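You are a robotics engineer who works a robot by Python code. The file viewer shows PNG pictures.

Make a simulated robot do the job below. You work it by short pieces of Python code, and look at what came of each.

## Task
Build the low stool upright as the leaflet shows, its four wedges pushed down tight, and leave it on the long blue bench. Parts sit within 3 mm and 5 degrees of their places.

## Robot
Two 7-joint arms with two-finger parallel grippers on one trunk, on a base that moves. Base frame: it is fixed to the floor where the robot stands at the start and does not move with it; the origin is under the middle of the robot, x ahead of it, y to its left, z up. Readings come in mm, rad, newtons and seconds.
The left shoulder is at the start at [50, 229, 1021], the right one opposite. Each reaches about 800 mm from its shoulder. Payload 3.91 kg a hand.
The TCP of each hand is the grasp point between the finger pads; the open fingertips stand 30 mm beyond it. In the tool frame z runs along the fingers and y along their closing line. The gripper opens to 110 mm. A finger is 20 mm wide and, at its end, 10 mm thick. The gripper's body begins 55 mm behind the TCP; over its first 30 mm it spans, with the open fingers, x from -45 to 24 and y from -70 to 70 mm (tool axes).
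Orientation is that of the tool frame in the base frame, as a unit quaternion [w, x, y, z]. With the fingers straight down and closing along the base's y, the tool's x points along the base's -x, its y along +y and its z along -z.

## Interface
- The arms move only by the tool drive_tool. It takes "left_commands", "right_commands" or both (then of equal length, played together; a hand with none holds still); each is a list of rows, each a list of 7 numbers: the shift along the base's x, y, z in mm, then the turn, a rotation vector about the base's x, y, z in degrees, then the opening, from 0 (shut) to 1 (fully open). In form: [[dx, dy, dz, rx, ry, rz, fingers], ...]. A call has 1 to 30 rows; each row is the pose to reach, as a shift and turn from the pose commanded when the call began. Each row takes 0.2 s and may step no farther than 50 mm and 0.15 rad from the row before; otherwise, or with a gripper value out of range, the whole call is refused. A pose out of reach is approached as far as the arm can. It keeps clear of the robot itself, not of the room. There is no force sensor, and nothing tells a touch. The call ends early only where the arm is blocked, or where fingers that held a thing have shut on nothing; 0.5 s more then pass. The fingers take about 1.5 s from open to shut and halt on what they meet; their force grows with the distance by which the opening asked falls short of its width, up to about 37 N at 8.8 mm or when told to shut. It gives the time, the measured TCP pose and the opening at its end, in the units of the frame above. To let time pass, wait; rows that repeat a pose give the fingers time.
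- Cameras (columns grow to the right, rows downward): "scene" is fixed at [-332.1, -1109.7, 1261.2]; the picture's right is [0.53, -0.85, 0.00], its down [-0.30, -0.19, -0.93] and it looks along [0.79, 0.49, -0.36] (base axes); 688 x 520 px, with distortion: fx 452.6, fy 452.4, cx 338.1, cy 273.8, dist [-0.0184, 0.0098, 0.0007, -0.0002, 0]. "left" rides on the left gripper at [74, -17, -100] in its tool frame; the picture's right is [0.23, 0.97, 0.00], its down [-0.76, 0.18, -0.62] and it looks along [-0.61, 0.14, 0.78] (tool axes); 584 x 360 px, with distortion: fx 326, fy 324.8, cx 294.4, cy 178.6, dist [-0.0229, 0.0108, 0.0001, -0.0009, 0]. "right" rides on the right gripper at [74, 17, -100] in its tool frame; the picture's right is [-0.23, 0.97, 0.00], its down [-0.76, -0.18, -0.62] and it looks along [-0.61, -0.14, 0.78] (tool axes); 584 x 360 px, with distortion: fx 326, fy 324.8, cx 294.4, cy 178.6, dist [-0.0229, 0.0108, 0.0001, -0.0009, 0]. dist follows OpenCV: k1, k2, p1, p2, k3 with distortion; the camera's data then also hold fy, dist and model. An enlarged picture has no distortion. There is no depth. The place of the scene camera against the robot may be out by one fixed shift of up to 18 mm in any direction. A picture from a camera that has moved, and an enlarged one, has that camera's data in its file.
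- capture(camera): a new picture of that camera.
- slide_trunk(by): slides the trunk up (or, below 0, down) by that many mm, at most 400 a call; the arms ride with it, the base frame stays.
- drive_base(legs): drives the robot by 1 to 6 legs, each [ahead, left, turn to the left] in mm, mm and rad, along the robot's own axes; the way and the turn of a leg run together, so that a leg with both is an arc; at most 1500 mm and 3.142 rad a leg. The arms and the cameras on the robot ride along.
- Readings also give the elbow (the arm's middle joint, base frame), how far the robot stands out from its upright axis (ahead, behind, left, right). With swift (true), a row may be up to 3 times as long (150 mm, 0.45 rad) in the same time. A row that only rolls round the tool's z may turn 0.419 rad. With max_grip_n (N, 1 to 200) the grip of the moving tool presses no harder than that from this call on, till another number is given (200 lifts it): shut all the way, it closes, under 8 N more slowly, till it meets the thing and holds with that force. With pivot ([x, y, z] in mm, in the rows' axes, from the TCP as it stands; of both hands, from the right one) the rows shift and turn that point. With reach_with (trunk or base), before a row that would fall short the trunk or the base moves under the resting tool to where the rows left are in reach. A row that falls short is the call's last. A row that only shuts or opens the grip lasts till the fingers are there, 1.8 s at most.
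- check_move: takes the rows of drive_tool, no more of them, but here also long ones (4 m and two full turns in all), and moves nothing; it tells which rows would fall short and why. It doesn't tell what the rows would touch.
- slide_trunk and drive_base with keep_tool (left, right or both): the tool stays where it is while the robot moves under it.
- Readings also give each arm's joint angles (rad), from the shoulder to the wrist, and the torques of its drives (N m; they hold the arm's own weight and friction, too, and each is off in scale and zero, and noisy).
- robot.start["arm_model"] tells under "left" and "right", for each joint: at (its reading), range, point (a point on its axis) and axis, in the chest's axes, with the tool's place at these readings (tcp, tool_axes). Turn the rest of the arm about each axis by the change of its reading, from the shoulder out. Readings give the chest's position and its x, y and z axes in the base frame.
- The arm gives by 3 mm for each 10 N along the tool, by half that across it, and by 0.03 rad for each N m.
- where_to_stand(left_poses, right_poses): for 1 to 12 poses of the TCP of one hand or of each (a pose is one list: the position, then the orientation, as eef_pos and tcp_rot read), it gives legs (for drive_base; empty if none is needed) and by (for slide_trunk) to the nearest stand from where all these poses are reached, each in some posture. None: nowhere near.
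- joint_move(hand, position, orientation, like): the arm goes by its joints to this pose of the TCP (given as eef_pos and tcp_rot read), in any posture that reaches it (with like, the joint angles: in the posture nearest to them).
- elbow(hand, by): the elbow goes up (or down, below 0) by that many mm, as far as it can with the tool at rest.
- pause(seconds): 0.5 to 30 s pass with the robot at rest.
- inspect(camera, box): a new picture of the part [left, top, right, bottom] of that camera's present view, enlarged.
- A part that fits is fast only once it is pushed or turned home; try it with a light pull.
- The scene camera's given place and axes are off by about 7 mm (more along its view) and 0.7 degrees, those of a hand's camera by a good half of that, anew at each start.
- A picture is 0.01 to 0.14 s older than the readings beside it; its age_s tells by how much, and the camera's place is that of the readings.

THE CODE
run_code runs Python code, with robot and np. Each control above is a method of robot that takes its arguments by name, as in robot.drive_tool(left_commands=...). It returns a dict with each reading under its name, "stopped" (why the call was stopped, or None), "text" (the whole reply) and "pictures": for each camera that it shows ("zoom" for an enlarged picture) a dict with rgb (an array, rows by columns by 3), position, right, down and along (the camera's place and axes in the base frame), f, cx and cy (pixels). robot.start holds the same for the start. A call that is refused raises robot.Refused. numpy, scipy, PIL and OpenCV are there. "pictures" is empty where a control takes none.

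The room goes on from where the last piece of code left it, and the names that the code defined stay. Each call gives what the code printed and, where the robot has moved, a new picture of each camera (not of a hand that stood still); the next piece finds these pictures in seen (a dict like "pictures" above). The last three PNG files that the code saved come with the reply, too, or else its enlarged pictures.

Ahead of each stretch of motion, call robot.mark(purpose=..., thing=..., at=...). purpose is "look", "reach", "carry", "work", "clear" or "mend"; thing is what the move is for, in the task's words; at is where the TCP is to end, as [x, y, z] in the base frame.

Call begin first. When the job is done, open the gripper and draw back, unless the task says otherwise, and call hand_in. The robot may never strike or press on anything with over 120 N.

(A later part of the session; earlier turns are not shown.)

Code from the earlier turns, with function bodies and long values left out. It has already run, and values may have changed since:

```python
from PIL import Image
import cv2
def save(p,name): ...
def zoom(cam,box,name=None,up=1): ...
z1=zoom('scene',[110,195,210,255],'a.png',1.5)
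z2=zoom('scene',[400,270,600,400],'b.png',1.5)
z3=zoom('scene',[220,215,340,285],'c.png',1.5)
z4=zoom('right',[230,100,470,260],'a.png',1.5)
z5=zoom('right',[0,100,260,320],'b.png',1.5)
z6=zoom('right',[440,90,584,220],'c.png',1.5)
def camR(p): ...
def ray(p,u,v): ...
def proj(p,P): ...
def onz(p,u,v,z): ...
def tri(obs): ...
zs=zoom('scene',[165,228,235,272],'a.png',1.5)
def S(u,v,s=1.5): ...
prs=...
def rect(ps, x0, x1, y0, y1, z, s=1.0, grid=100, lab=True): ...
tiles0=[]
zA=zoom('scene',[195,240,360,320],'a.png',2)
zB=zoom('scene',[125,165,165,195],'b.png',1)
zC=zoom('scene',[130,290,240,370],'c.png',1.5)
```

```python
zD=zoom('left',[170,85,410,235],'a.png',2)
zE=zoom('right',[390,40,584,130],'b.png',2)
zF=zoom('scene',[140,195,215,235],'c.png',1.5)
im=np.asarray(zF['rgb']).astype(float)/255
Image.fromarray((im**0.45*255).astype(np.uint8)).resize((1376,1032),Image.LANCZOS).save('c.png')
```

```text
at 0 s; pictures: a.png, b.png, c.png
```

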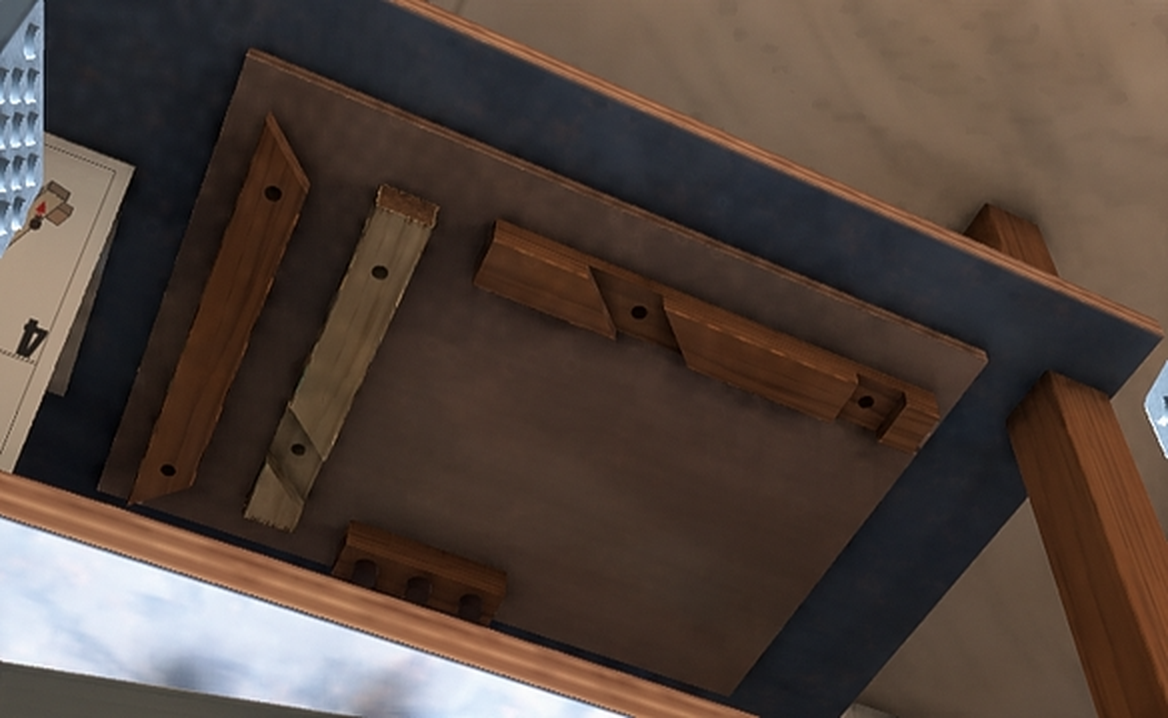

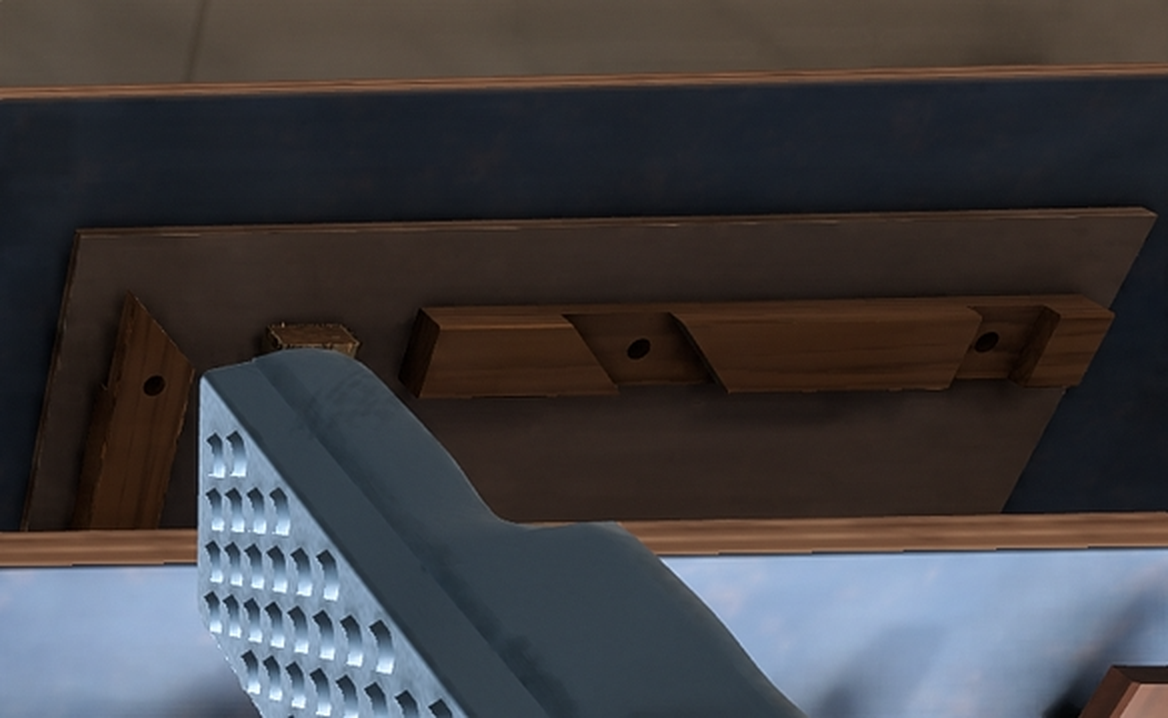

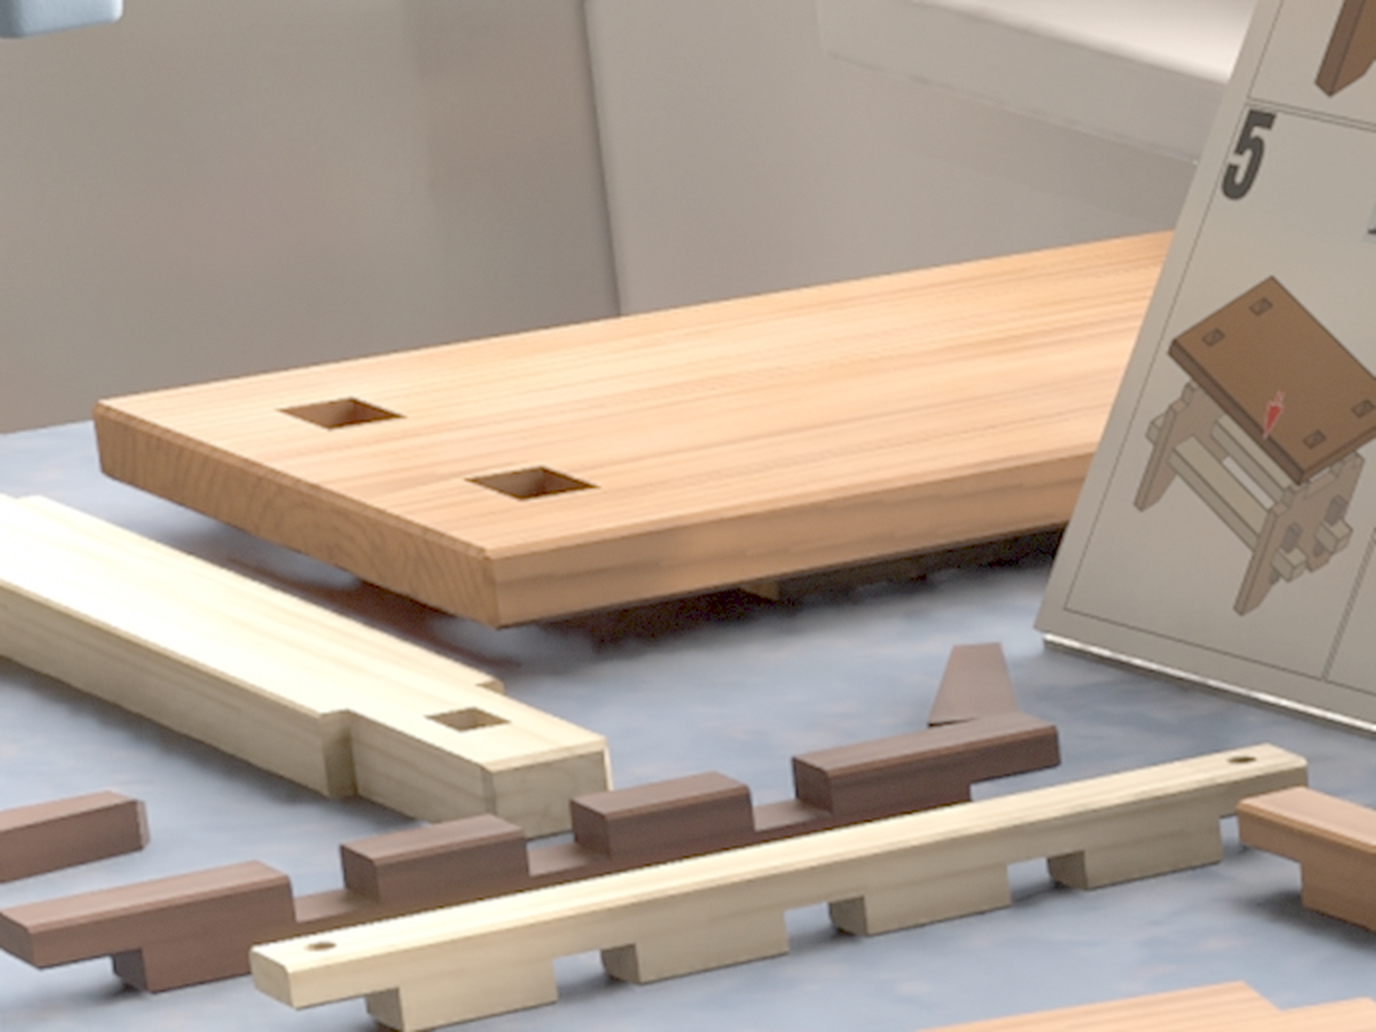

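```python
from scipy.spatial.transform import Rotation as Rot
from scipy.optimize import least_squares
CAL={'scene':np.zeros(6),'left':np.zeros(6),'right':np.zeros(6)}   # shift (cam axes, mm), turn (cam axes, deg)
def corr(p,cam=None,cal=None):
    cam=cam or p['cam']
    d=(cal or CAL)[cam]; R=camR(p); q=dict(p)
    q['position']=np.array(p['position'],float)+R.T@d[:3]
    R2=(R.T@Rot.from_rotvec(np.radians(d[3:])).as_matrix()).T
    q['right'],q['down'],q['along']=R2; return q
_zoom=zoom
def zoom(cam,box,name=None,up=1,gamma=1):
    z=_zoom(cam,box); z['cam']=cam
    if name: show(z,name,up,gamma)
    return z
def show(z,name,up=1,gamma=1):
    a=np.asarray(z['rgb']).astype(float)/255
    im=Image.fromarray((a**gamma*255).astype(np.uint8))
    if up!=1: im=im.resize((int(im.width*up),int(im.height*up)),Image.LANCZOS)
    im.save(name)
for z in [zs,zA,zB,zC,zF,z1,z2,z3]+tiles0: z['cam']='scene'
for z in [z4,z5,z6,zE]: z['cam']='right'
zD['cam']='left'
TR=[]
for a,b in prs: TR.append(dict(obs=[(zs,*S(*a)),(z4,*S(*b))],pl='end'))
for a,b in [((109,421),(610,111)),((689,696),(47,116)),((656,268),(645,371))]:
    TR.append(dict(obs=[(zA,*S(*a,2)),(z5,*S(*b))],pl='frame'))
TR.append(dict(obs=[(zA,*S(1173,660,2)),(z5,*S(46,277))],pl='end'))
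TR.append(dict(obs=[(zA,*S(1370,536,2)),(z5,*S(168,386))]))
TR.append(dict(obs=[(zA,*S(50,457,2)),(z5,*S(638,70))]))
TR.append(dict(obs=[(zA,*S(681,768,2)),(z5,*S(21,81))]))
TR.append(dict(obs=[(zC,*S(603,512)),(zD,*S(273,193,2)),(zE,*S(153,385,2))]))
TR.append(dict(obs=[(zC,*S(346,370)),(zD,*S(639,313,2)),(zE,*S(638,349,2))]))
TR.append(dict(obs=[(zC,*S(569,436)),(zD,*S(380,272,2))]))
TR.append(dict(obs=[(zC,*S(873,345)),(zD,*S(298,450,2))]))
TR.append(dict(obs=[(zD,*S(866,402,2)),(zE,*S(987,342,2))]))
TR.append(dict(obs=[(zC,*S(528,649)),(zD,*S(248,56,2)),(zE,*S(77,238,2))],pl='sh'))
TR.append(dict(obs=[(zC,*S(41,281)),(zD,*S(987,360,2)),(zE,*S(1156,216,2))],pl='sh'))
TR.append(dict(obs=[(zB,306,384)],known=[368,408.2-60,923],ks=2.5))
def BA0(TR):
    pls=sorted({t['pl'] for t in TR if 'pl' in t})
    X0=[np.array(t['known'],float) if 'known' in t else tri(t['obs'])[0] for t in TR]
    h0=[np.mean([x[2] for x,t in zip(X0,TR) if t.get('pl')==n]) for n in pls]
    def f(v):
        cal={'scene':v[:6],'left':v[6:12],'right':v[12:18]};h=v[18:18+len(pls)];X=v[18+len(pls):].reshape(-1,3)
        r=[v[:3]/10,v[3:6]/0.5,v[6:9]/2.5,v[9:12]/0.3,v[12:15]/2.5,v[15:18]/0.3]
        for t,x in zip(TR,X):
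            for p,u,w in t['obs']:
                r.append((proj(corr(p,cal=cal),x)[0]-[u,w])/1.0)
            if 'known' in t: r.append((x-t['known'])/t['ks'])
            if 'pl' in t: r.append([(x[2]-h[pls.index(t['pl'])])/0.3])
        return np.concatenate(r)
    s=least_squares(f,np.concatenate([np.zeros(18),h0,np.ravel(X0)]),loss='soft_l1',f_scale=2)
    C=np.linalg.inv(s.jac.T@s.jac)
    return s,pls,np.sqrt(np.diag(C))
s,pls,sd=BA0(TR)
with np.printoptions(precision=2):
    print(s.x[:18].reshape(3,6),sd[:18].reshape(3,6),pls,s.x[18:21],sd[18:21],np.sqrt(np.mean(s.fun**2)),np.abs(s.fun).max())
print(s.x[21:].reshape(-1,3))
CAL={'scene':s.x[:6].copy(),'left':s.x[6:12].copy(),'right':s.x[12:18].copy()}
```

```text
[[-4.81 23.03  6.77 -0.56 -0.23 -0.74]
 [ 0.65 -0.63 -1.77  0.17  0.23 -0.07]
 [ 1.59 -9.87 -0.31  0.32  0.11 -0.18]] [[7.25 4.45 9.08 0.12 0.19 0.14]
 [2.4  2.4  2.33 0.23 0.24 0.2 ]
 [2.39 4.1  2.03 0.18 0.15 0.17]] ['end', 'frame', 'sh'] [730.93 736.52 221.23] [3.33 3.36 6.49] 8.991563388677285 116.13790078865586
[[ 586.5   58.6  730.8]
 [ 602.4   92.5  731. ]
 [ 635.5  103.9  731. ]
 [ 660.3  157.9  730.9]
 [ 647.6  192.2  730.8]
 [ 705.7    6.2  730.8]
 [ 780.3  170.   730.8]
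 [ 662.6   91.6  730.9]
 [ 680.9   83.2  730.9]
 [ 667.8   55.7  731. ]
 [ 649.9   64.4  730.9]
 [ 699.8  173.9  730.9]
 [ 717.9  165.4  731. ]
 [ 705.4  138.4  731. ]
 [ 687.2  146.6  731. ]
 [ 562.3  -69.9  736.6]
 [ 492.4 -402.8  736.4]
 [ 811.1 -123.4  736.5]
 [ 609.4 -509.1  731. ]
 [ 739.8 -508.1  729.6]
 [ 548.5  -50.2  722.3]
 [ 472.9 -415.1  722.3]
 [ 771.9  307.7  248.5]
 [ 811.9  539.5  235.4]
 [ 811.6  376.2  248.5]
 [ 972.7  342.2  235.5]
 [ 844.   700.9  238. ]
 [ 702.6  281.1  221.2]
 [ 804.8  773.9  221.3]
 [ 658.3  344.7  926.1]]
at 0 s; pictures: none, as the robot has not moved
```

```python
TR[-1]['known']=[414.9,33.5-60,1013.1]
s,pls,sd=BA0(TR)
with np.printoptions(precision=2):
    print(s.x[:18].reshape(3,6),sd[:18].reshape(3,6),pls,s.x[18:21],sd[18:21],np.sqrt(np.mean(s.fun**2)),np.abs(s.fun).max())
print(s.x[21:].reshape(-1,3))
CAL={'scene':s.x[:6].copy(),'left':s.x[6:12].copy(),'right':s.x[12:18].copy()}
ze=s.x[18]
# thickness
c=corr(zs); P=onz(c,*S(320,540),ze)
for dz in (18,20,22,24): print(dz,(proj(c,P-[0,0,dz])+.5)*1.5-.5)
```

```text
[[-0.89 16.98  1.58 -0.56  0.02 -0.66]
 [-0.42  1.6  -1.34 -0.37  0.   -0.02]
 [ 0.43  0.39 -0.28  0.22  0.   -0.01]] [[5.58 3.5  8.5  0.11 0.18 0.13]
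 [2.36 2.51 2.26 0.22 0.22 0.19]
 [2.19 1.84 1.89 0.17 0.15 0.17]] ['end', 'frame', 'sh'] [736.  741.6 223.4] [2.91 2.9  5.97] 0.6476277209675532 6.492240117258149
[[ 595.9   54.8  735.9]
 [ 612.1   88.8  736.1]
 [ 645.4  100.2  736.1]
 [ 670.5  154.3  736. ]
 [ 657.9  188.8  735.9]
 [ 715.5    1.8  735.9]
 [ 791.3  166.   735.9]
 [ 672.6   87.7  736. ]
 [ 690.9   79.2  736. ]
 [ 677.7   51.6  736.1]
 [ 659.7   60.4  736. ]
 [ 710.4  170.2  736. ]
 [ 728.5  161.7  736. ]
 [ 715.8  134.6  736. ]
 [ 697.6  142.9  736.1]
 [ 571.   -74.1  741.7]
 [ 499.6 -408.   741.5]
 [ 820.9 -128.8  741.6]
 [ 616.8 -515.3  736.1]
 [ 747.8 -514.9  734.7]
 [ 557.3  -54.3  727.3]
 [ 480.  -420.2  727.3]
 [ 784.   304.8  250.8]
 [ 825.3  537.7  237.6]
 [ 824.2  373.6  250.7]
 [ 986.5  339.   237.6]
 [ 858.3  700.   240. ]
 [ 714.3  278.3  223.4]
 [ 819.   773.3  223.4]
 [ 414.4  -26.5 1011.4]]
18 [[328.9 615. ]]
20 [[329.8 623.3]]
22 [[330.8 631.6]]
24 [[331.8 639.8]]
at 0 s; pictures: none, as the robot has not moved
```

```python
ZT=718.
e1=onz(corr(z1),*S(0,449),ZT); e2=onz(corr(z2),*S(330,774),ZT); e3=onz(corr(z5),*S(0,67),ZT); e4=onz(corr(z6),*S(870,108),ZT)
print(e1,e2,e3,e4,np.degrees(np.arctan2(e1[0]-e2[0],e1[1]-e2[1])),np.degrees(np.arctan2(e4[0]-e3[0],e4[1]-e3[1])))
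TH=np.radians(-12.0)
RB=Rot.from_rotvec([0,0,TH]).as_matrix()   # bench axes in base frame
def W(p): return np.array(p,float)@RB.T
def B(p): return np.array(p,float)@RB
def cb(p):
    q=corr(p)
    for k in ('position','right','down','along'): q[k]=B(q[k])
    return q
print(B(e1),B(e2),B(e3),B(e4))
tb=[cb(t) for t in tiles0]
Image.fromarray(rect(tb,500,1200,-100,1100,736,1.15)).save('a.png')
Image.fromarray(rect(tb,500,1200,-1100,100,736,1.15)).save('b.png')
Image.fromarray(rect([cb(z4)],540,780,100,380,736,4,grid=20)).save('c.png')
```

```text
[698.2 643.9 718. ] [ 357.7 -954.3  718. ] [ 471.7 -435.6  718. ] [651.2 421.1 718. ] 12.029772129142414 11.834539491709812
[549.1 775.  718. ] [ 548.3 -859.1  718. ] [ 552. -328.  718.] [549.4 547.3 718. ]
at 0 s; pictures: a.png, b.png, c.png
```

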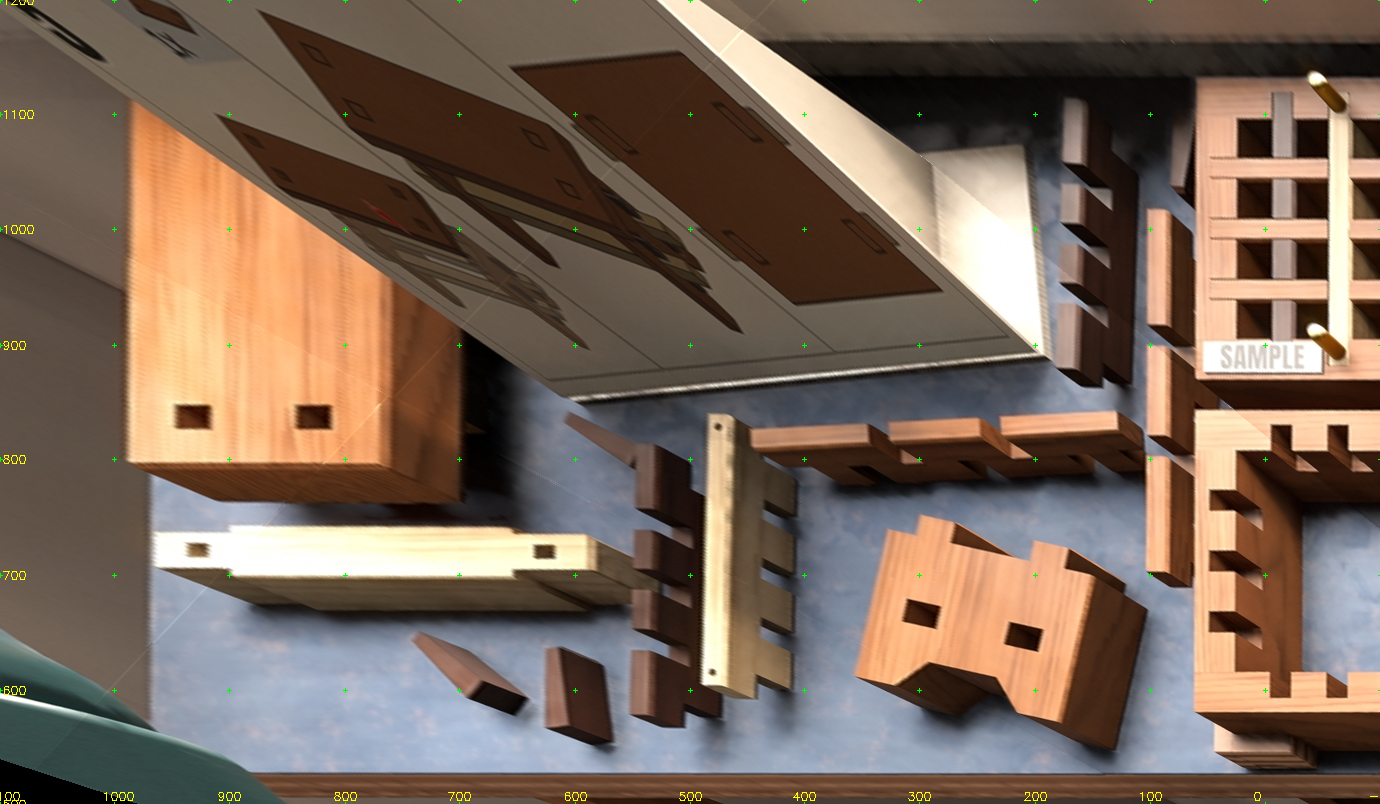

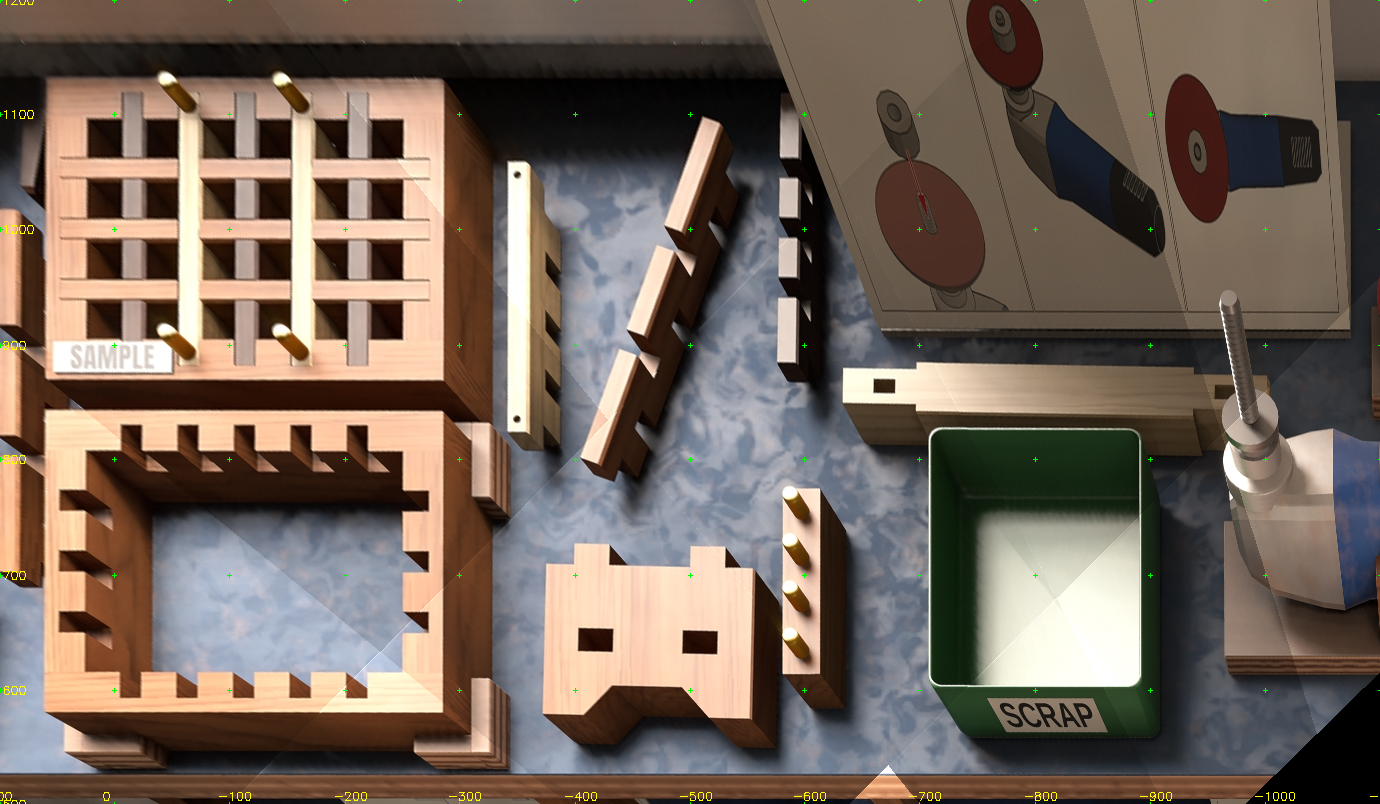

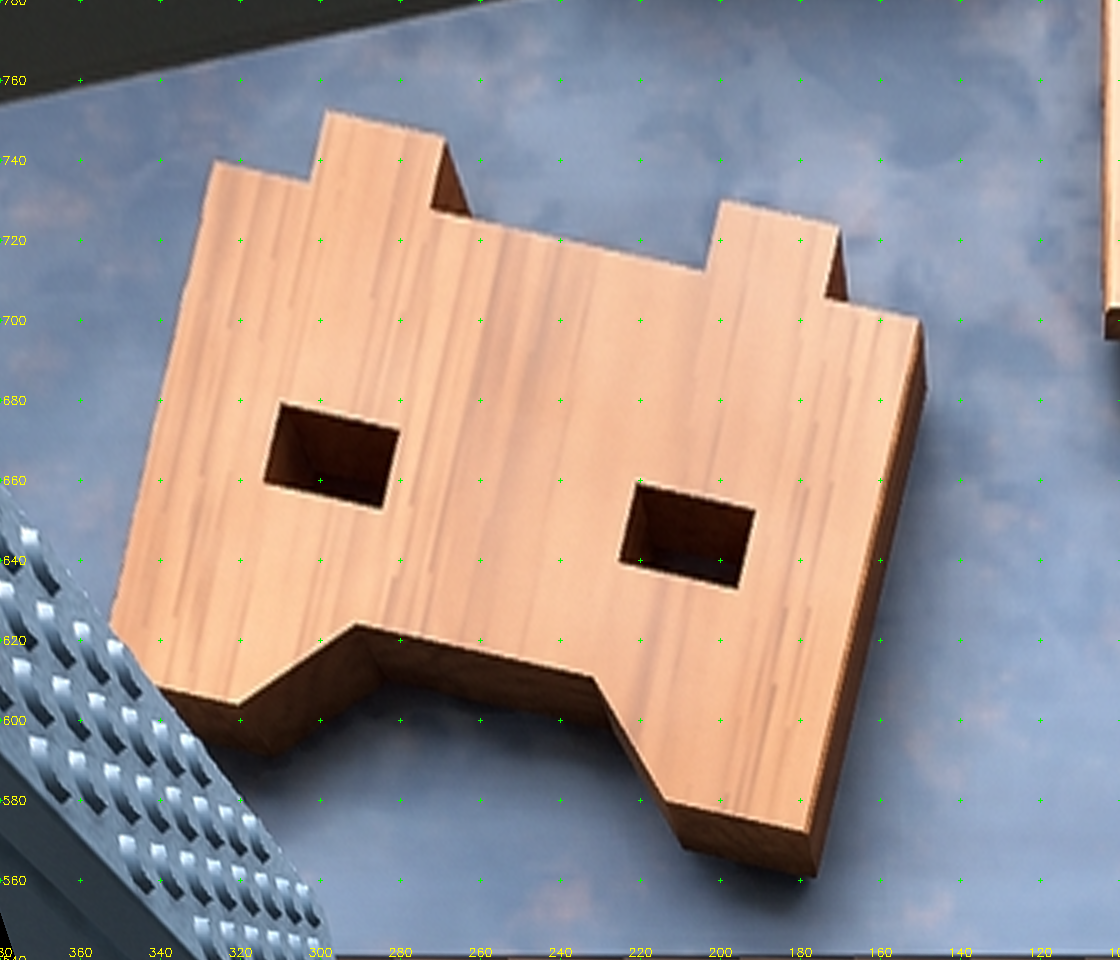

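```python
zk=zoom('scene',[0,340,240,520],'a.png',1.3,0.7)
zw=zoom('scene',[124,220,154,240],'b.png',1.3,0.7)
zl=zoom('left',[330,0,584,260],'c.png',1.5,0.7)
c=corr(robot.start['pictures']['scene'],'scene')
for uv in [(125,445),(151,440),(83,425)]:
    o,d=ray(c,*uv)
    print([o+d*(y-o[1])/d[1] for y in (-100,0)])
print({k:v for k,v in robot.start.items() if k not in('pictures','arm_model','text')})
cl=corr(robot.start['pictures']['left'],'left')
for uv in [(584,72),(480,165),(492,62),(584,5)]: print(B(onz(cl,*uv,0)))
for uv in [(20,365),(110,327),(43,361)]: print(B(onz(c,*uv,0)))
```

```text
[array([ 192.9, -100. ,  346.1]), array([245.3,   0. , 257.3])]
[array([ 270.3, -100. ,  305.9]), array([330.3,   0. , 213.1])]
[array([ 100.6, -100. ,  479.1]), array([143.9,   0. , 403.4])]
{'stopped': None, 'time': 0.0, 'left_eef_pos': [368.0, 408.2, 952.9], 'left_tcp_rot': [0.0, 0.0, 1.0, 0.001], 'left_grip_width': 109.8, 'left_joint angles': [-0.176, 1.923, 0.34, 1.911, 1.948, -1.593, 0.436], 'left_joint torques': [5.73, 12.7, 4.67, -1.57, 0.0, -0.08, 0.07], 'left_elbow': [86.8, 519.0, 1127.8], 'right_eef_pos': [414.9, 33.5, 1043.1], 'right_tcp_rot': [0.0, -0.001, 1.0, 0.0], 'right_grip_width': 109.9, 'right_joint angles': [1.97, 0.106, -1.401, 1.375, -1.21, 1.841, -1.789], 'right_joint torques': [18.44, 1.1, 4.51, -1.69, 0.0, 0.16, 0.08], 'right_elbow': [334.0, -238.8, 1145.3], 'trunk travel left (down, up)': [-241.0, 262.0], 'robot x, y, heading': [-1.9, 0.6, 0.0], 'stands out': [460.0, 295.0, 587.0, 304.0], 'chest position': [-0.9, 0.3, 1020.2], 'chest axes': [[1.0, 0.0, 0.0], [0.0, 1.0, 0.0], [0.0, 0.0, 1.0]]}
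[ 155.5 1483.5    0. ]
[ 594.7 1457.5    0. ]
[ 263.2 1179.9    0. ]
[  22.6 1296.2    0. ]
[ 191.  1284.2    0. ]
[ 658.7 1377.6    0. ]
[ 281.5 1245.2    0. ]
at 0 s; pictures: a.png, b.png, c.png
```

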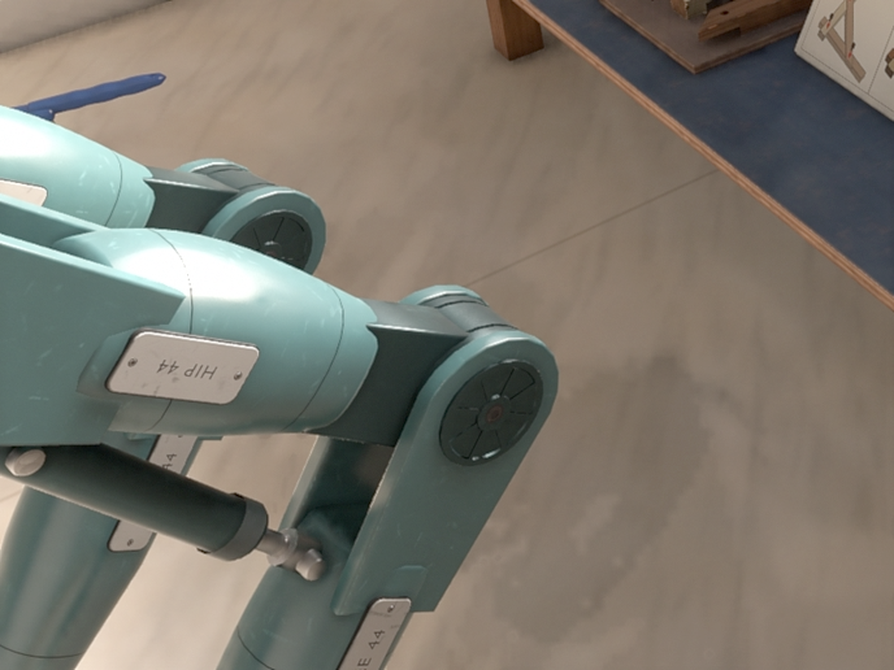

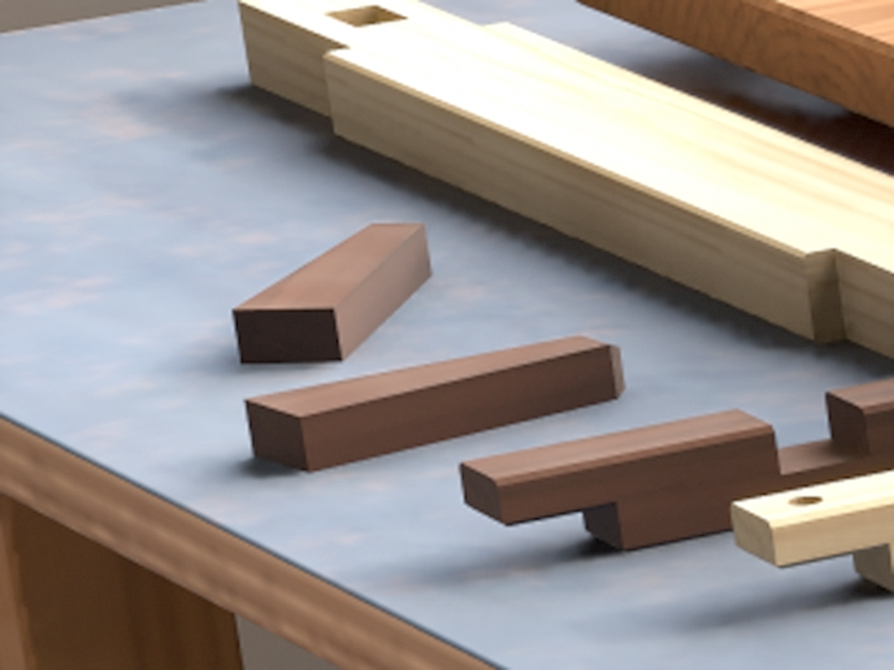

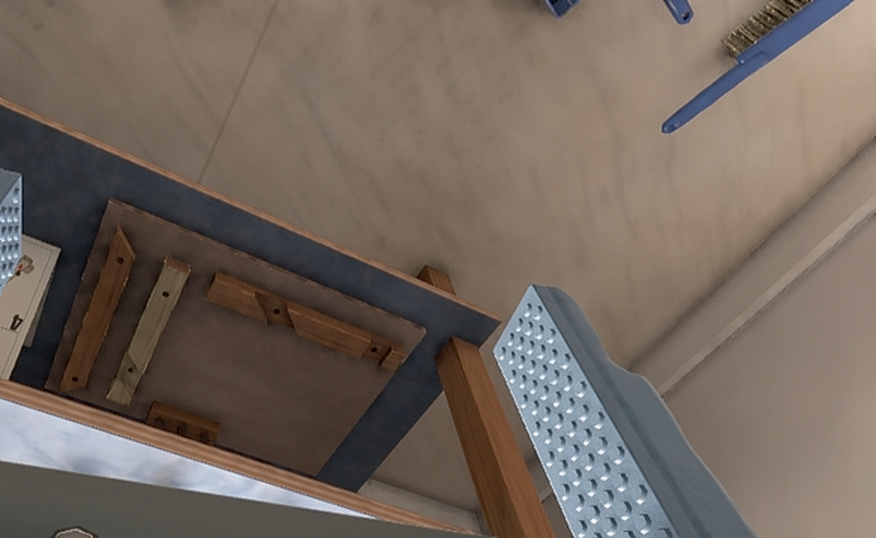

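```python
for uv in [(562,17),(683,22),(668,128),(545,0),(580,0)]: print(B(onz(corr(zl),*S(*uv),10)))
AM=robot.start['arm_model']
def fk(h,q):
    m=AM[h];R=np.eye(3);t=np.zeros(3);pts=[];ax=[]
    for i in range(7):
        p=np.array(m['point'][i]);a=np.array(m['axis'][i]);a=a/np.linalg.norm(a)
        pts.append(R@p+t);ax.append(R@a)
        Ri=Rot.from_rotvec(a*(q[i]-m['at'][i])).as_matrix()
        t=R@(p-Ri@p)+t;R=R@Ri
    return R@np.array(m['tcp'])+t,R@np.array(m['tool_axes']).T,np.array(pts),np.array(ax)
def ik(h,p,R,q0,it=150):
    q=np.array(q0,float);lo,hi=np.array(AM[h]['range']).T
    for k in range(it):
        P,Q,pts,ax=fk(h,q)
        e=np.r_[(p-P)/300,Rot.from_matrix(R@Q.T).as_rotvec()]
        J=np.r_[np.cross(ax,P-pts).T/300,ax.T]
        Ji=J.T@np.linalg.inv(J@J.T+1e-3*np.eye(6))
        u=(q-(lo+hi)/2)/((hi-lo)/2)
        dq=Ji@e+(np.eye(7)-Ji@J)@(-0.2*u**7)*(k<it-20)
        dq*=min(1,0.2/np.abs(dq).max()) if np.abs(dq).max()>0 else 1
        q=np.clip(q+dq,lo+.02,hi-.02)
    P,Q,pts,ax=fk(h,q)
    return q,np.linalg.norm(p-P),np.degrees(Rot.from_matrix(R@Q.T).magnitude()),pts
def RZ(d): return Rot.from_rotvec([0,0,np.radians(d)]).as_matrix()
def RX(d): return Rot.from_rotvec([np.radians(d),0,0]).as_matrix()
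def RY(d): return Rot.from_rotvec([0,np.radians(d),0]).as_matrix()
R0=np.diag([-1.,1,-1])
def tryp(h,stand,p,R,q0=None,name=''):
    # stand: a,b,heading(deg, bench),chest z ; p,R in bench frame
    C=RZ(stand[2]);c=np.array([stand[0],stand[1],stand[3]])
    q,e,ea,pts=ik(h,C.T@(np.array(p,float)-c),C.T@R,q0 if q0 is not None else ST[h+'_joint angles'])
    lo,hi=np.array(AM[h]['range']).T
    print(name,h,'err %.0f %.1f'%(e,ea),'q',[round(float(x),2) for x in q],'margin %.2f'%np.minimum(q-lo,hi-q).min(),'elbow',C@pts[3]+c,'wrist',C@pts[5]+c)
    return q
ST=robot.start
for z in (1020,1120):
  for b in (-640,-700):
    st=(250,b,0,z)
    print(st)
    q=tryp('left',st,[728,-414,750],RY(15)@R0,name='tenon')
    q=tryp('left',st,[630,-414,868],RY(-75)@R0,q,name='stand')
    q=tryp('left',st,[700,-430,868],RZ(-90)@RY(-75)@R0,q,name='stand90')
    q=tryp('left',st,[650,-460,820],R0,q,name='face')
    tryp('right',st,[860,-800,750],RX(37)@RZ(90)@R0,name='rail')
```

```text
[209.8 913.4  10. ]
[ 141.7 1073.2   10. ]
[ 261.6 1169.5   10. ]
[203.1 877.4  10. ]
[182.4 921.5  10. ]
(250, -640, 0, 1020)
tenon left err 53 7.5 q [-1.13, 2.55, 0.7, 1.46, 2.21, -1.17, 0.58] margin 0.02 elbow [ 545.3 -247.7 1118.1] wrist [ 778.5 -374.6  977.3]
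stand left err 73 11.8 q [-1.04, 2.26, 0.35, 2.49, -0.27, -1.61, 2.23] margin 0.02 elbow [ 483.2 -175.4 1105.9] wrist [ 498.1 -393.7  899.9]
stand90 left err 61 33.6 q [-0.92, 2.55, -0.24, 1.72, -2.03, -1.43, 2.98] margin 0.02 elbow [ 513.3 -233.1 1159. ] wrist [ 643.4 -188.5  891.8]
face left err 32 33.9 q [-0.59, 2.55, 0.09, 2.11, 0.06, 0.37, 2.98] margin 0.02 elbow [ 459.3 -238.4 1223.3] wrist [ 625.7 -334.4  992.1]
rail right err 1 85.3 q [1.11, 0.41, -0.91, 0.84, -1.56, 1.44, -2.98] margin 0.02 elbow [ 565.6 -979.3  902.6] wrist [ 859.1 -914.1  902. ]
(250, -700, 0, 1020)
tenon left err 21 2.9 q [-1.13, 2.55, 0.57, 1.42, 2.26, -1.15, 0.42] margin 0.02 elbow [ 544.9 -306.  1116.3] wrist [ 778.1 -401.6  952.4]
stand left err 76 9.7 q [-0.58, 0.93, 0.16, 2.49, -0.12, -0.91, 1.01] margin 0.02 elbow [ 216.8 -220.3  856.6] wrist [ 467.6 -383.6  884.9]
stand90 left err 0 0.0 q [-0.97, 2.24, 0.23, 1.52, 0.46, 1.29, 0.85] margin 0.18 elbow [ 473.8 -231.5 1114.5] wrist [ 700.  -246.5  917.1]
face left err 14 26.8 q [-0.59, 2.55, -0.0, 2.1, -0.08, 0.41, 2.98] margin 0.02 elbow [ 458.5 -296.9 1222.6] wrist [ 622.  -370.7  981.4]
rail right err 1 79.8 q [1.13, 0.33, -0.98, 0.86, -1.56, 1.37, -2.98] margin 0.02 elbow [  575.2 -1013.2   903.2] wrist [ 859.1 -914.2  902. ]
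(250, -640, 0, 1120)
tenon left err 141 17.8 q [-1.13, 2.55, 0.56, 1.4, 2.28, -0.93, 0.51] margin 0.02 elbow [ 544.8 -245.8 1216.1] wrist [ 782.3 -334.  1054.3]
stand left err 114 16.8 q [-1.13, 2.55, 0.23, 2.48, -0.38, -1.89, 2.58] margin 0.02 elbow [ 542.8 -240.8 1212.4] wrist [ 480.9 -404.9  968.3]
stand90 left err 71 32.7 q [-1.13, 2.55, -0.12, 1.54, -2.04, -1.4, 2.98] margin 0.02 elbow [ 539.4 -235.  1210.4] wrist [ 668.8 -188.3  943.1]
face left err 67 38.2 q [-0.93, 2.55, 0.06, 2.04, 0.22, 0.15, 2.98] margin 0.02 elbow [ 517.8 -238.1 1258.3] wrist [ 612.5 -319.6  985. ]
rail right err 2 100.7 q [1.05, 0.28, -0.93, 0.5, -1.56, 1.31, -2.98] margin 0.02 elbow [ 568.7 -937.9  980.2] wrist [ 858.1 -914.1  902.3]
(250, -700, 0, 1120)
tenon left err 120 14.8 q [-1.13, 2.55, 0.45, 1.35, 2.35, -0.92, 0.34] margin 0.02 elbow [ 544.3 -304.3 1214.7] wrist [ 783.1 -360.  1040.8]
stand left err 63 8.7 q [-1.13, 2.4, 0.05, 2.42, 2.55, 1.68, -0.57] margin 0.02 elbow [ 515.1 -261.3 1198.8] wrist [ 471.1 -413.9  943.6]
stand90 left err 65 7.9 q [-1.13, 2.47, 0.08, 1.37, 0.77, 1.41, 0.51] margin 0.02 elbow [ 528.3 -278.4 1205.1] wrist [ 719.9 -246.5  975.6]
face left err 50 29.8 q [-0.92, 2.55, -0.01, 2.03, 0.05, 0.18, 2.98] margin 0.02 elbow [ 515.8 -296.8 1259.7] wrist [ 607.5 -357.7  980. ]
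rail right err 1 95.1 q [1.06, 0.19, -0.98, 0.53, -1.56, 1.24, -2.98] margin 0.02 elbow [ 573.1 -971.9  978.4] wrist [ 858.3 -914.3  902.3]
at 0 s; pictures: none, as the robot has not moved
```

```python
QL_F=[1.3,0.7,1.2,1.3,1.8,-1.5,0]; QL_U=[1.0,0.6,0.9,1.3,1.6-np.pi,1.5,0]
QR_U=[1.0,0.6,-0.9,1.3,-1.3,1.5,0]; QR_F=[1.3,0.7,-1.2,1.3,1.8,-1.5,0]
for q in (QL_F,[1.3,0.7,-1.2,1.3,1.8,-1.5,0]): 
    P,Q,pts,ax=fk('left',q);print(P,Q.T,pts[3])
```

```text
[253.3 651.2 245.4] [[ 0.3 -0.9 -0.4]
 [ 0.9  0.4 -0.1]
 [ 0.3 -0.3  0.9]] [268.8 443.  -53.2]
[ 541.   183.2 -191.5] [[-0.9  0.5 -0.2]
 [ 0.5  0.7 -0.5]
 [-0.1 -0.5 -0.9]] [292.  414.4 -59.7]
at 0 s; pictures: none, as the robot has not moved
```

```python
QF=[1.3,0.7,-1.2,1.3,1.8,-1.5,0]; QU=[1.3,0.7,-1.2,1.3,-1.3,1.5,0]
for st in [(250,-640,0,1020),(220,-580,0,1020)]:
    print(st)
    q=tryp('left',st,[728,-414,750],RY(10)@R0,QF,name='tenon')
    q=tryp('left',st,[700,-430,868],RZ(-90)@RY(-80)@R0,q,name='stand90')
    q=tryp('left',st,[700,-430,868],RZ(-45)@RY(-80)@R0,q,name='stand45')
    q=tryp('left',st,[650,-460,820],R0,QF,name='face')
    q=tryp('left',st,[728,-414,750],RY(10)@RZ(180)@R0,QU,name='tenonU')
    q=tryp('left',st,[700,-430,868],RZ(-90)@RY(-80)@RZ(180)@R0,q,name='stand90U')
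    tryp('right',st,[860,-800,750],RX(37)@RZ(90)@R0,QF,name='railF')
    tryp('right',st,[860,-800,750],RX(37)@RZ(90)@R0,QU,name='railU')
for st in [(250,560,0,1020),(220,400,0,1020)]:
    print(st)
    for Q in (QF,QU):
        q=tryp('right',st,[720,790,750],RX(37)@RZ(90)@R0,Q,name='railA')
        q=tryp('right',st,[720,560,850],RX(37)@RZ(90)@R0,Q,name='ins')
        q=tryp('right',st,[722,186,750],RZ(-12.7)@RY(10)@R0,Q,name='tenon')
        q=tryp('right',st,[630,180,868],RZ(90)@RY(-80)@R0,q,name='stand')
        q=tryp('right',st,[680,180,820],R0,Q,name='face')
    tryp('left',st,[680,440,820],R0,QF,name='face')
    tryp('left',st,[680,760,920],R0,QF,name='hold')
```

```text
(250, -640, 0, 1020)
tenon left err 0 0.0 q [1.48, 0.74, -1.7, 1.53, 1.64, -1.5, 0.78] margin 0.51 elbow [ 541.5 -217.2  995.9] wrist [ 761.  -414.   937.1]
stand90 left err 0 0.0 q [0.42, 0.7, -0.14, 1.62, 2.11, -1.49, -1.19] margin 0.51 elbow [ 415.2 -213.8  809.5] wrist [ 700.  -242.9  900.9]
stand45 left err 0 0.0 q [-0.07, 0.78, 0.04, 2.19, 1.45, -0.66, -0.55] margin 0.32 elbow [ 305.1 -193.2  798.7] wrist [ 567.7 -297.7  900.9]
face left err 0 0.0 q [1.67, 0.85, -1.72, 2.04, 1.59, -1.48, 1.18] margin 0.47 elbow [ 518.6 -191.1 1037.9] wrist [ 650. -460. 1010.]
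tenonU left err 0 0.0 q [1.51, 0.73, -1.74, 1.53, -1.48, 1.48, 0.78] margin 0.53 elbow [ 542.6 -217.9 1001.6] wrist [ 761.  -414.   937.1]
stand90U left err 0 0.0 q [0.94, 1.14, -1.12, 1.62, -0.39, 1.13, -1.62] margin 0.88 elbow [ 421.9 -136.3  941.5] wrist [ 700.  -242.9  901.1]
railF right err 0 0.0 q [1.17, 0.45, -1.08, 0.83, 1.73, -1.37, -1.34] margin 0.64 elbow [ 568.6 -986.8  917.7] wrist [ 860.  -914.4  901.7]
railU right err 0 0.0 q [1.3, 0.48, -1.41, 0.83, -1.13, 1.26, 1.77] margin 0.75 elbow [ 574.  -995.6  946.6] wrist [ 860.  -914.4  901.7]
(220, -580, 0, 1020)
tenon left err 0 0.0 q [1.49, 0.53, -1.7, 1.35, 1.67, -1.5, 0.81] margin 0.50 elbow [ 546.2 -211.4  993.6] wrist [ 761.  -414.   937.1]
stand90 left err 0 0.0 q [0.54, 0.58, -0.27, 1.57, 2.0, -1.41, -1.15] margin 0.60 elbow [ 421.1 -185.8  804.7] wrist [ 700.  -242.9  900.9]
stand45 left err 0 0.0 q [0.16, 0.67, -0.22, 2.15, 1.14, -0.66, -0.32] margin 0.36 elbow [ 328.2 -160.9  781.4] wrist [ 567.7 -297.7  900.9]
face left err 0 0.0 q [1.67, 0.63, -1.73, 1.87, 1.62, -1.46, 1.23] margin 0.55 elbow [ 531.8 -185.6 1043.4] wrist [ 650. -460. 1010.]
tenonU left err 0 0.0 q [1.52, 0.53, -1.75, 1.35, -1.44, 1.48, 0.8] margin 0.53 elbow [ 547.4 -212.5 1000.9] wrist [ 761.  -414.   937.1]
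stand90U left err 0 0.0 q [0.92, 0.95, -1.03, 1.57, -0.56, 1.05, -1.48] margin 0.94 elbow [ 431.  -109.1  910.3] wrist [ 700.  -242.9  901.1]
railF right err 0 0.0 q [1.32, 0.26, -0.97, 0.2, 1.65, -1.51, -1.72] margin 0.17 elbow [ 567.  -871.7  954.2] wrist [ 860.  -914.4  901.7]
railU right err 0 0.0 q [1.35, 0.27, -1.36, 0.2, -1.12, 1.47, 1.41] margin 0.17 elbow [ 567.5 -873.3  958. ] wrist [ 860.  -914.4  901.7]
(250, 560, 0, 1020)
railA right err 0 0.0 q [1.22, -0.19, -1.44, 0.99, 1.48, -0.96, -0.51] margin 0.21 elbow [583.4 408.3 919. ] wrist [720.  675.6 901.7]
ins right err 0 0.0 q [1.27, 0.52, -1.24, 1.69, 1.63, -1.2, -0.5] margin 0.81 elbow [567.8 192.6 945. ] wrist [ 720.   445.6 1001.7]
tenon right err 0 0.0 q [1.44, 1.02, -1.64, 1.43, 1.63, -1.52, 0.63] margin 0.49 elbow [477.1  77.1 994.7] wrist [754.2 178.8 937.1]
stand right err 0 0.0 q [0.13, 1.02, 0.13, 1.43, 2.41, -1.78, -1.44] margin 0.22 elbow [340.5  65.4 864.1] wrist [630.   -7.1 901. ]
face right err 0 0.0 q [1.56, 1.26, -1.59, 1.81, 1.56, -1.54, 0.54] margin 0.46 elbow [ 413.1   41.7 1018.2] wrist [ 680.  180. 1010.]
railA right err 0 0.0 q [1.26, -0.18, -1.51, 0.99, -1.59, 0.91, 2.63] margin 0.22 elbow [587.  407.3 929.1] wrist [720.  675.6 901.7]
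ins right err 0 0.0 q [1.73, 0.54, -1.84, 1.69, -1.08, 0.81, 2.51] margin 0.49 elbow [ 573.6  189.4 1059.5] wrist [ 720.   445.6 1001.7]
tenon right err 0 0.0 q [1.45, 1.02, -1.66, 1.43, -1.5, 1.51, -2.51] margin 0.49 elbow [477.5  77.2 996.6] wrist [754.2 178.8 937.1]
stand right err 84 76.5 q [0.52, 0.46, 0.65, 1.21, -1.17, 1.99, -2.98] margin 0.02 elbow [448.2 181.6 791.5] wrist [656.4 -21.7 867.4]
face right err 0 0.0 q [1.58, 1.26, -1.61, 1.81, -1.58, 1.54, -2.6] margin 0.41 elbow [ 413.2   41.7 1020.2] wrist [ 680.  180. 1010.]
face left err 0 0.0 q [1.63, -0.13, -1.68, 1.26, 1.66, -1.48, 1.38] margin 0.27 elbow [ 604.5  729.9 1035.4] wrist [ 680.  440. 1010.]
hold left err 0 0.0 q [1.96, 0.84, -1.77, 1.88, 1.85, -1.58, 1.02] margin 0.43 elbow [ 507.  1005.7 1101.6] wrist [ 680.  760. 1110.]
(220, 400, 0, 1020)
railA right err 247 19.6 q [1.27, -0.38, -1.4, 0.28, 1.57, -0.93, -0.73] margin 0.02 elbow [538.9 304.7 940.6] wrist [780.9 471.4 877.2]
ins right err 0 0.0 q [1.38, 0.02, -1.33, 1.19, 1.59, -1.13, -0.49] margin 0.42 elbow [575.3 184.7 964.5] wrist [ 720.   445.6 1001.7]
tenon right err 0 0.0 q [1.47, 0.67, -1.68, 1.41, 1.66, -1.49, 0.95] margin 0.51 elbow [523.5  -6.2 991.6] wrist [754.2 178.8 937.1]
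stand right err 0 0.0 q [0.26, 0.74, -0.02, 1.76, 2.14, -1.49, -1.17] margin 0.52 elbow [347.2 -38.  803.6] wrist [630.   -7.1 901. ]
face right err 0 0.0 q [1.65, 0.86, -1.7, 1.8, 1.6, -1.49, 0.94] margin 0.52 elbow [ 487.8  -50.  1034. ] wrist [ 680.  180. 1010.]
railA right err 255 20.1 q [1.29, -0.38, -1.46, 0.25, -1.48, 0.92, 2.39] margin 0.02 elbow [539.7 304.8 943.8] wrist [785.9 464.6 878.3]
ins right err 0 0.0 q [1.71, 0.01, -1.85, 1.19, -0.97, 0.8, 2.53] margin 0.41 elbow [ 578.   186.5 1057.5] wrist [ 720.   445.6 1001.7]
tenon right err 0 0.0 q [1.49, 0.67, -1.71, 1.41, -1.46, 1.48, -2.2] margin 0.53 elbow [524.3  -5.8 996.2] wrist [754.2 178.8 937.1]
stand right err 26 65.3 q [0.42, 0.13, 0.46, 1.71, -1.44, 1.99, -2.98] margin 0.02 elbow [410.8 120.5 747.8] wrist [639.4  -9.5 893.4]
face right err 0 0.0 q [1.67, 0.85, -1.72, 1.8, -1.53, 1.48, -2.2] margin 0.53 elbow [ 487.9  -49.7 1037.5] wrist [ 680.  180. 1010.]
face left err 0 0.0 q [1.66, 0.35, -1.72, 1.61, 1.65, -1.45, 1.25] margin 0.56 elbow [ 567.   716.5 1044.4] wrist [ 680.  440. 1010.]
hold left err 0 0.0 q [1.96, 1.11, -1.8, 1.67, 1.75, -1.68, 0.55] margin 0.33 elbow [ 415.3  898.1 1074.5] wrist [ 680.  760. 1110.]
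at 0 s; pictures: none, as the robot has not moved
```

```python
LOG=[]
def upd(r,pr=True):
    global ST
    ST={**ST,**{k:v for k,v in r.items() if k!='pictures'}}; LOG.append(ST)
    if r.get('stopped'): print('STOPPED',r['stopped'])
    if pr: state()
    return r
def q2R(q): return Rot.from_quat([q[1],q[2],q[3],q[0]]).as_matrix()
def R2q(R):
    x,y,z,w=Rot.from_matrix(R).as_quat(); return [float(w),float(x),float(y),float(z)]
def pose(h): return B(ST[h+'_eef_pos']),RB.T@q2R(ST[h+'_tcp_rot'])
def stand():
    x,y,t=ST['robot x, y, heading'];p=B([x,y,0]);return (p[0],p[1],np.degrees(t-TH),ST['chest position'][2])
def state():
    print('t',ST['time'],'stand',np.array(stand()))
    for h in ('left','right'):
        p,R=pose(h);print(' ',h,p,'rot',np.degrees(Rot.from_matrix(R@R0.T).as_rotvec()),'w',ST[h+'_grip_width'],'q',ST[h+'_joint angles'],'tq',ST[h+'_joint torques'],'elb',B(ST[h+'_elbow']))
def leg(frm,to):
    d=(RZ(frm[2]).T@np.array([to[0]-frm[0],to[1]-frm[1],0]))[:2];t=np.radians(to[2]-frm[2])
    V=np.eye(2) if abs(t)<1e-6 else np.array([[np.sin(t),-(1-np.cos(t))],[1-np.cos(t),np.sin(t)]])/t
    return [float(x) for x in np.linalg.solve(V,d)]+[float(t)]
def drive(*tos,**k):
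    f=stand();L=[]
    for to in tos: L.append(leg(f,to));f=to
    return upd(robot.drive_base(legs=L,**k))
def mark(purpose,thing,at): robot.mark(purpose=purpose,thing=thing,at=[float(x) for x in W(at)])
def jmove(h,p,R,like):
    return upd(robot.joint_move(hand=h,position=[float(x) for x in W(p)],orientation=R2q(RB@R),like=[float(x) for x in like]))
PICS=[]
def snap(cam,tag,n=3):
    # whole view plus enlarged tiles, stitched to one sharp undistorted picture
    p=robot.capture(camera=cam)['pictures'][cam];H,Wd=p['rgb'].shape[:2]
    f=p['f']*n;cx=(p['cx']+.5)*n-.5;cy=(p['cy']+.5)*n-.5
    out=np.zeros((H*n,Wd*n,3),np.float32);wt=np.zeros((H*n,Wd*n,1),np.float32)
    m=n+1
    for i in range(m):
        for j in range(m):
            u0=i*(Wd-Wd/n)/(m-1);v0=j*(H-H/n)/(m-1)
            z=_zoom(cam,[u0,v0,u0+Wd/n,v0+H/n]);s=f/z['f']
            M=np.array([[s,0,cx-s*z['cx']],[0,s,cy-s*z['cy']]]);h,w=z['rgb'].shape[:2]
            ww=np.outer(np.minimum(np.arange(h),np.arange(h)[::-1]),np.minimum(np.arange(w),np.arange(w)[::-1])).astype(np.float32)
            a=cv2.warpAffine(np.asarray(z['rgb']).astype(np.float32),M,(Wd*n,H*n),flags=cv2.INTER_CUBIC,borderMode=cv2.BORDER_REPLICATE)
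            b=cv2.warpAffine(ww,M,(Wd*n,H*n))[...,None];out+=a*b;wt+=b
    q=dict(rgb=np.clip(out/np.maximum(wt,1e-6),0,255).astype(np.uint8),f=f,cx=cx,cy=cy,cam=cam,tag=tag,st=ST,**{k:p[k] for k in('position','right','down','along')})
    PICS.append(q);return q
import time
t0=time.time()
sR0=snap('right','start',2);sL0=snap('left','start',2)
print(time.time()-t0)
mark('reach','first end board and rail',[728,-414,750])
r=drive((240,-630,0))
print(r['text'])
```

```text
11.05582594871521
t 6.5 stand [ 251.4 -637.     1.1 1021. ]
  left [ 611.1 -221.4  953.2] rot [-0.1 -0.   1. ] w 109.8 q [-0.176, 1.923, 0.34, 1.911, 1.948, -1.593, 0.436] tq [5.71, 12.39, 4.67, -1.42, -0.08, -0.1, 0.02] elb [ 333.2 -117.7 1128.4]
  right [ 663.9 -594.8 1041.5] rot [0. 0. 1.] w 109.9 q [1.97, 0.106, -1.401, 1.375, -1.21, 1.841, -1.789] tq [18.42, 1.12, 4.39, -1.78, 0.01, 0.17, 0.07] elb [ 588.2 -872.4 1146.4]
time: 6.5
left_eef_pos: [551.7, -343.6, 953.2]
left_tcp_rot: [0.0, 0.096, 0.995, -0.001]
left_grip_width: 109.8
left_joint angles: [-0.176, 1.923, 0.34, 1.911, 1.948, -1.593, 0.436]
left_joint torques: [5.71, 12.39, 4.67, -1.42, -0.08, -0.1, 0.02]
left_elbow: [301.4, -184.4, 1128.4]
right_eef_pos: [525.7, -719.8, 1041.5]
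right_tcp_rot: [0.0, 0.096, 0.995, 0.0]
right_grip_width: 109.9
right_joint angles: [1.97, 0.106, -1.401, 1.375, -1.21, 1.841, -1.789]
right_joint torques: [18.42, 1.12, 4.39, -1.78, 0.01, 0.17, 0.07]
right_elbow: [394.0, -975.6, 1146.4]
trunk travel left (down, up): [-241.0, 262.0]
robot x, y, heading: [113.5, -675.4, -0.191]
stands out: [460.0, 295.0, 587.0, 304.0]
chest position: [111.8, -673.4, 1021.0]
chest axes: [[0.9816, -0.1908, 0.0002], [0.1908, 0.9816, 0.0], [-0.0002, 0.0001, 1.0]]
at 6 s; pictures: scene, right, left, 066_zoom.png, 067_zoom.png, 068_zoom.png
```

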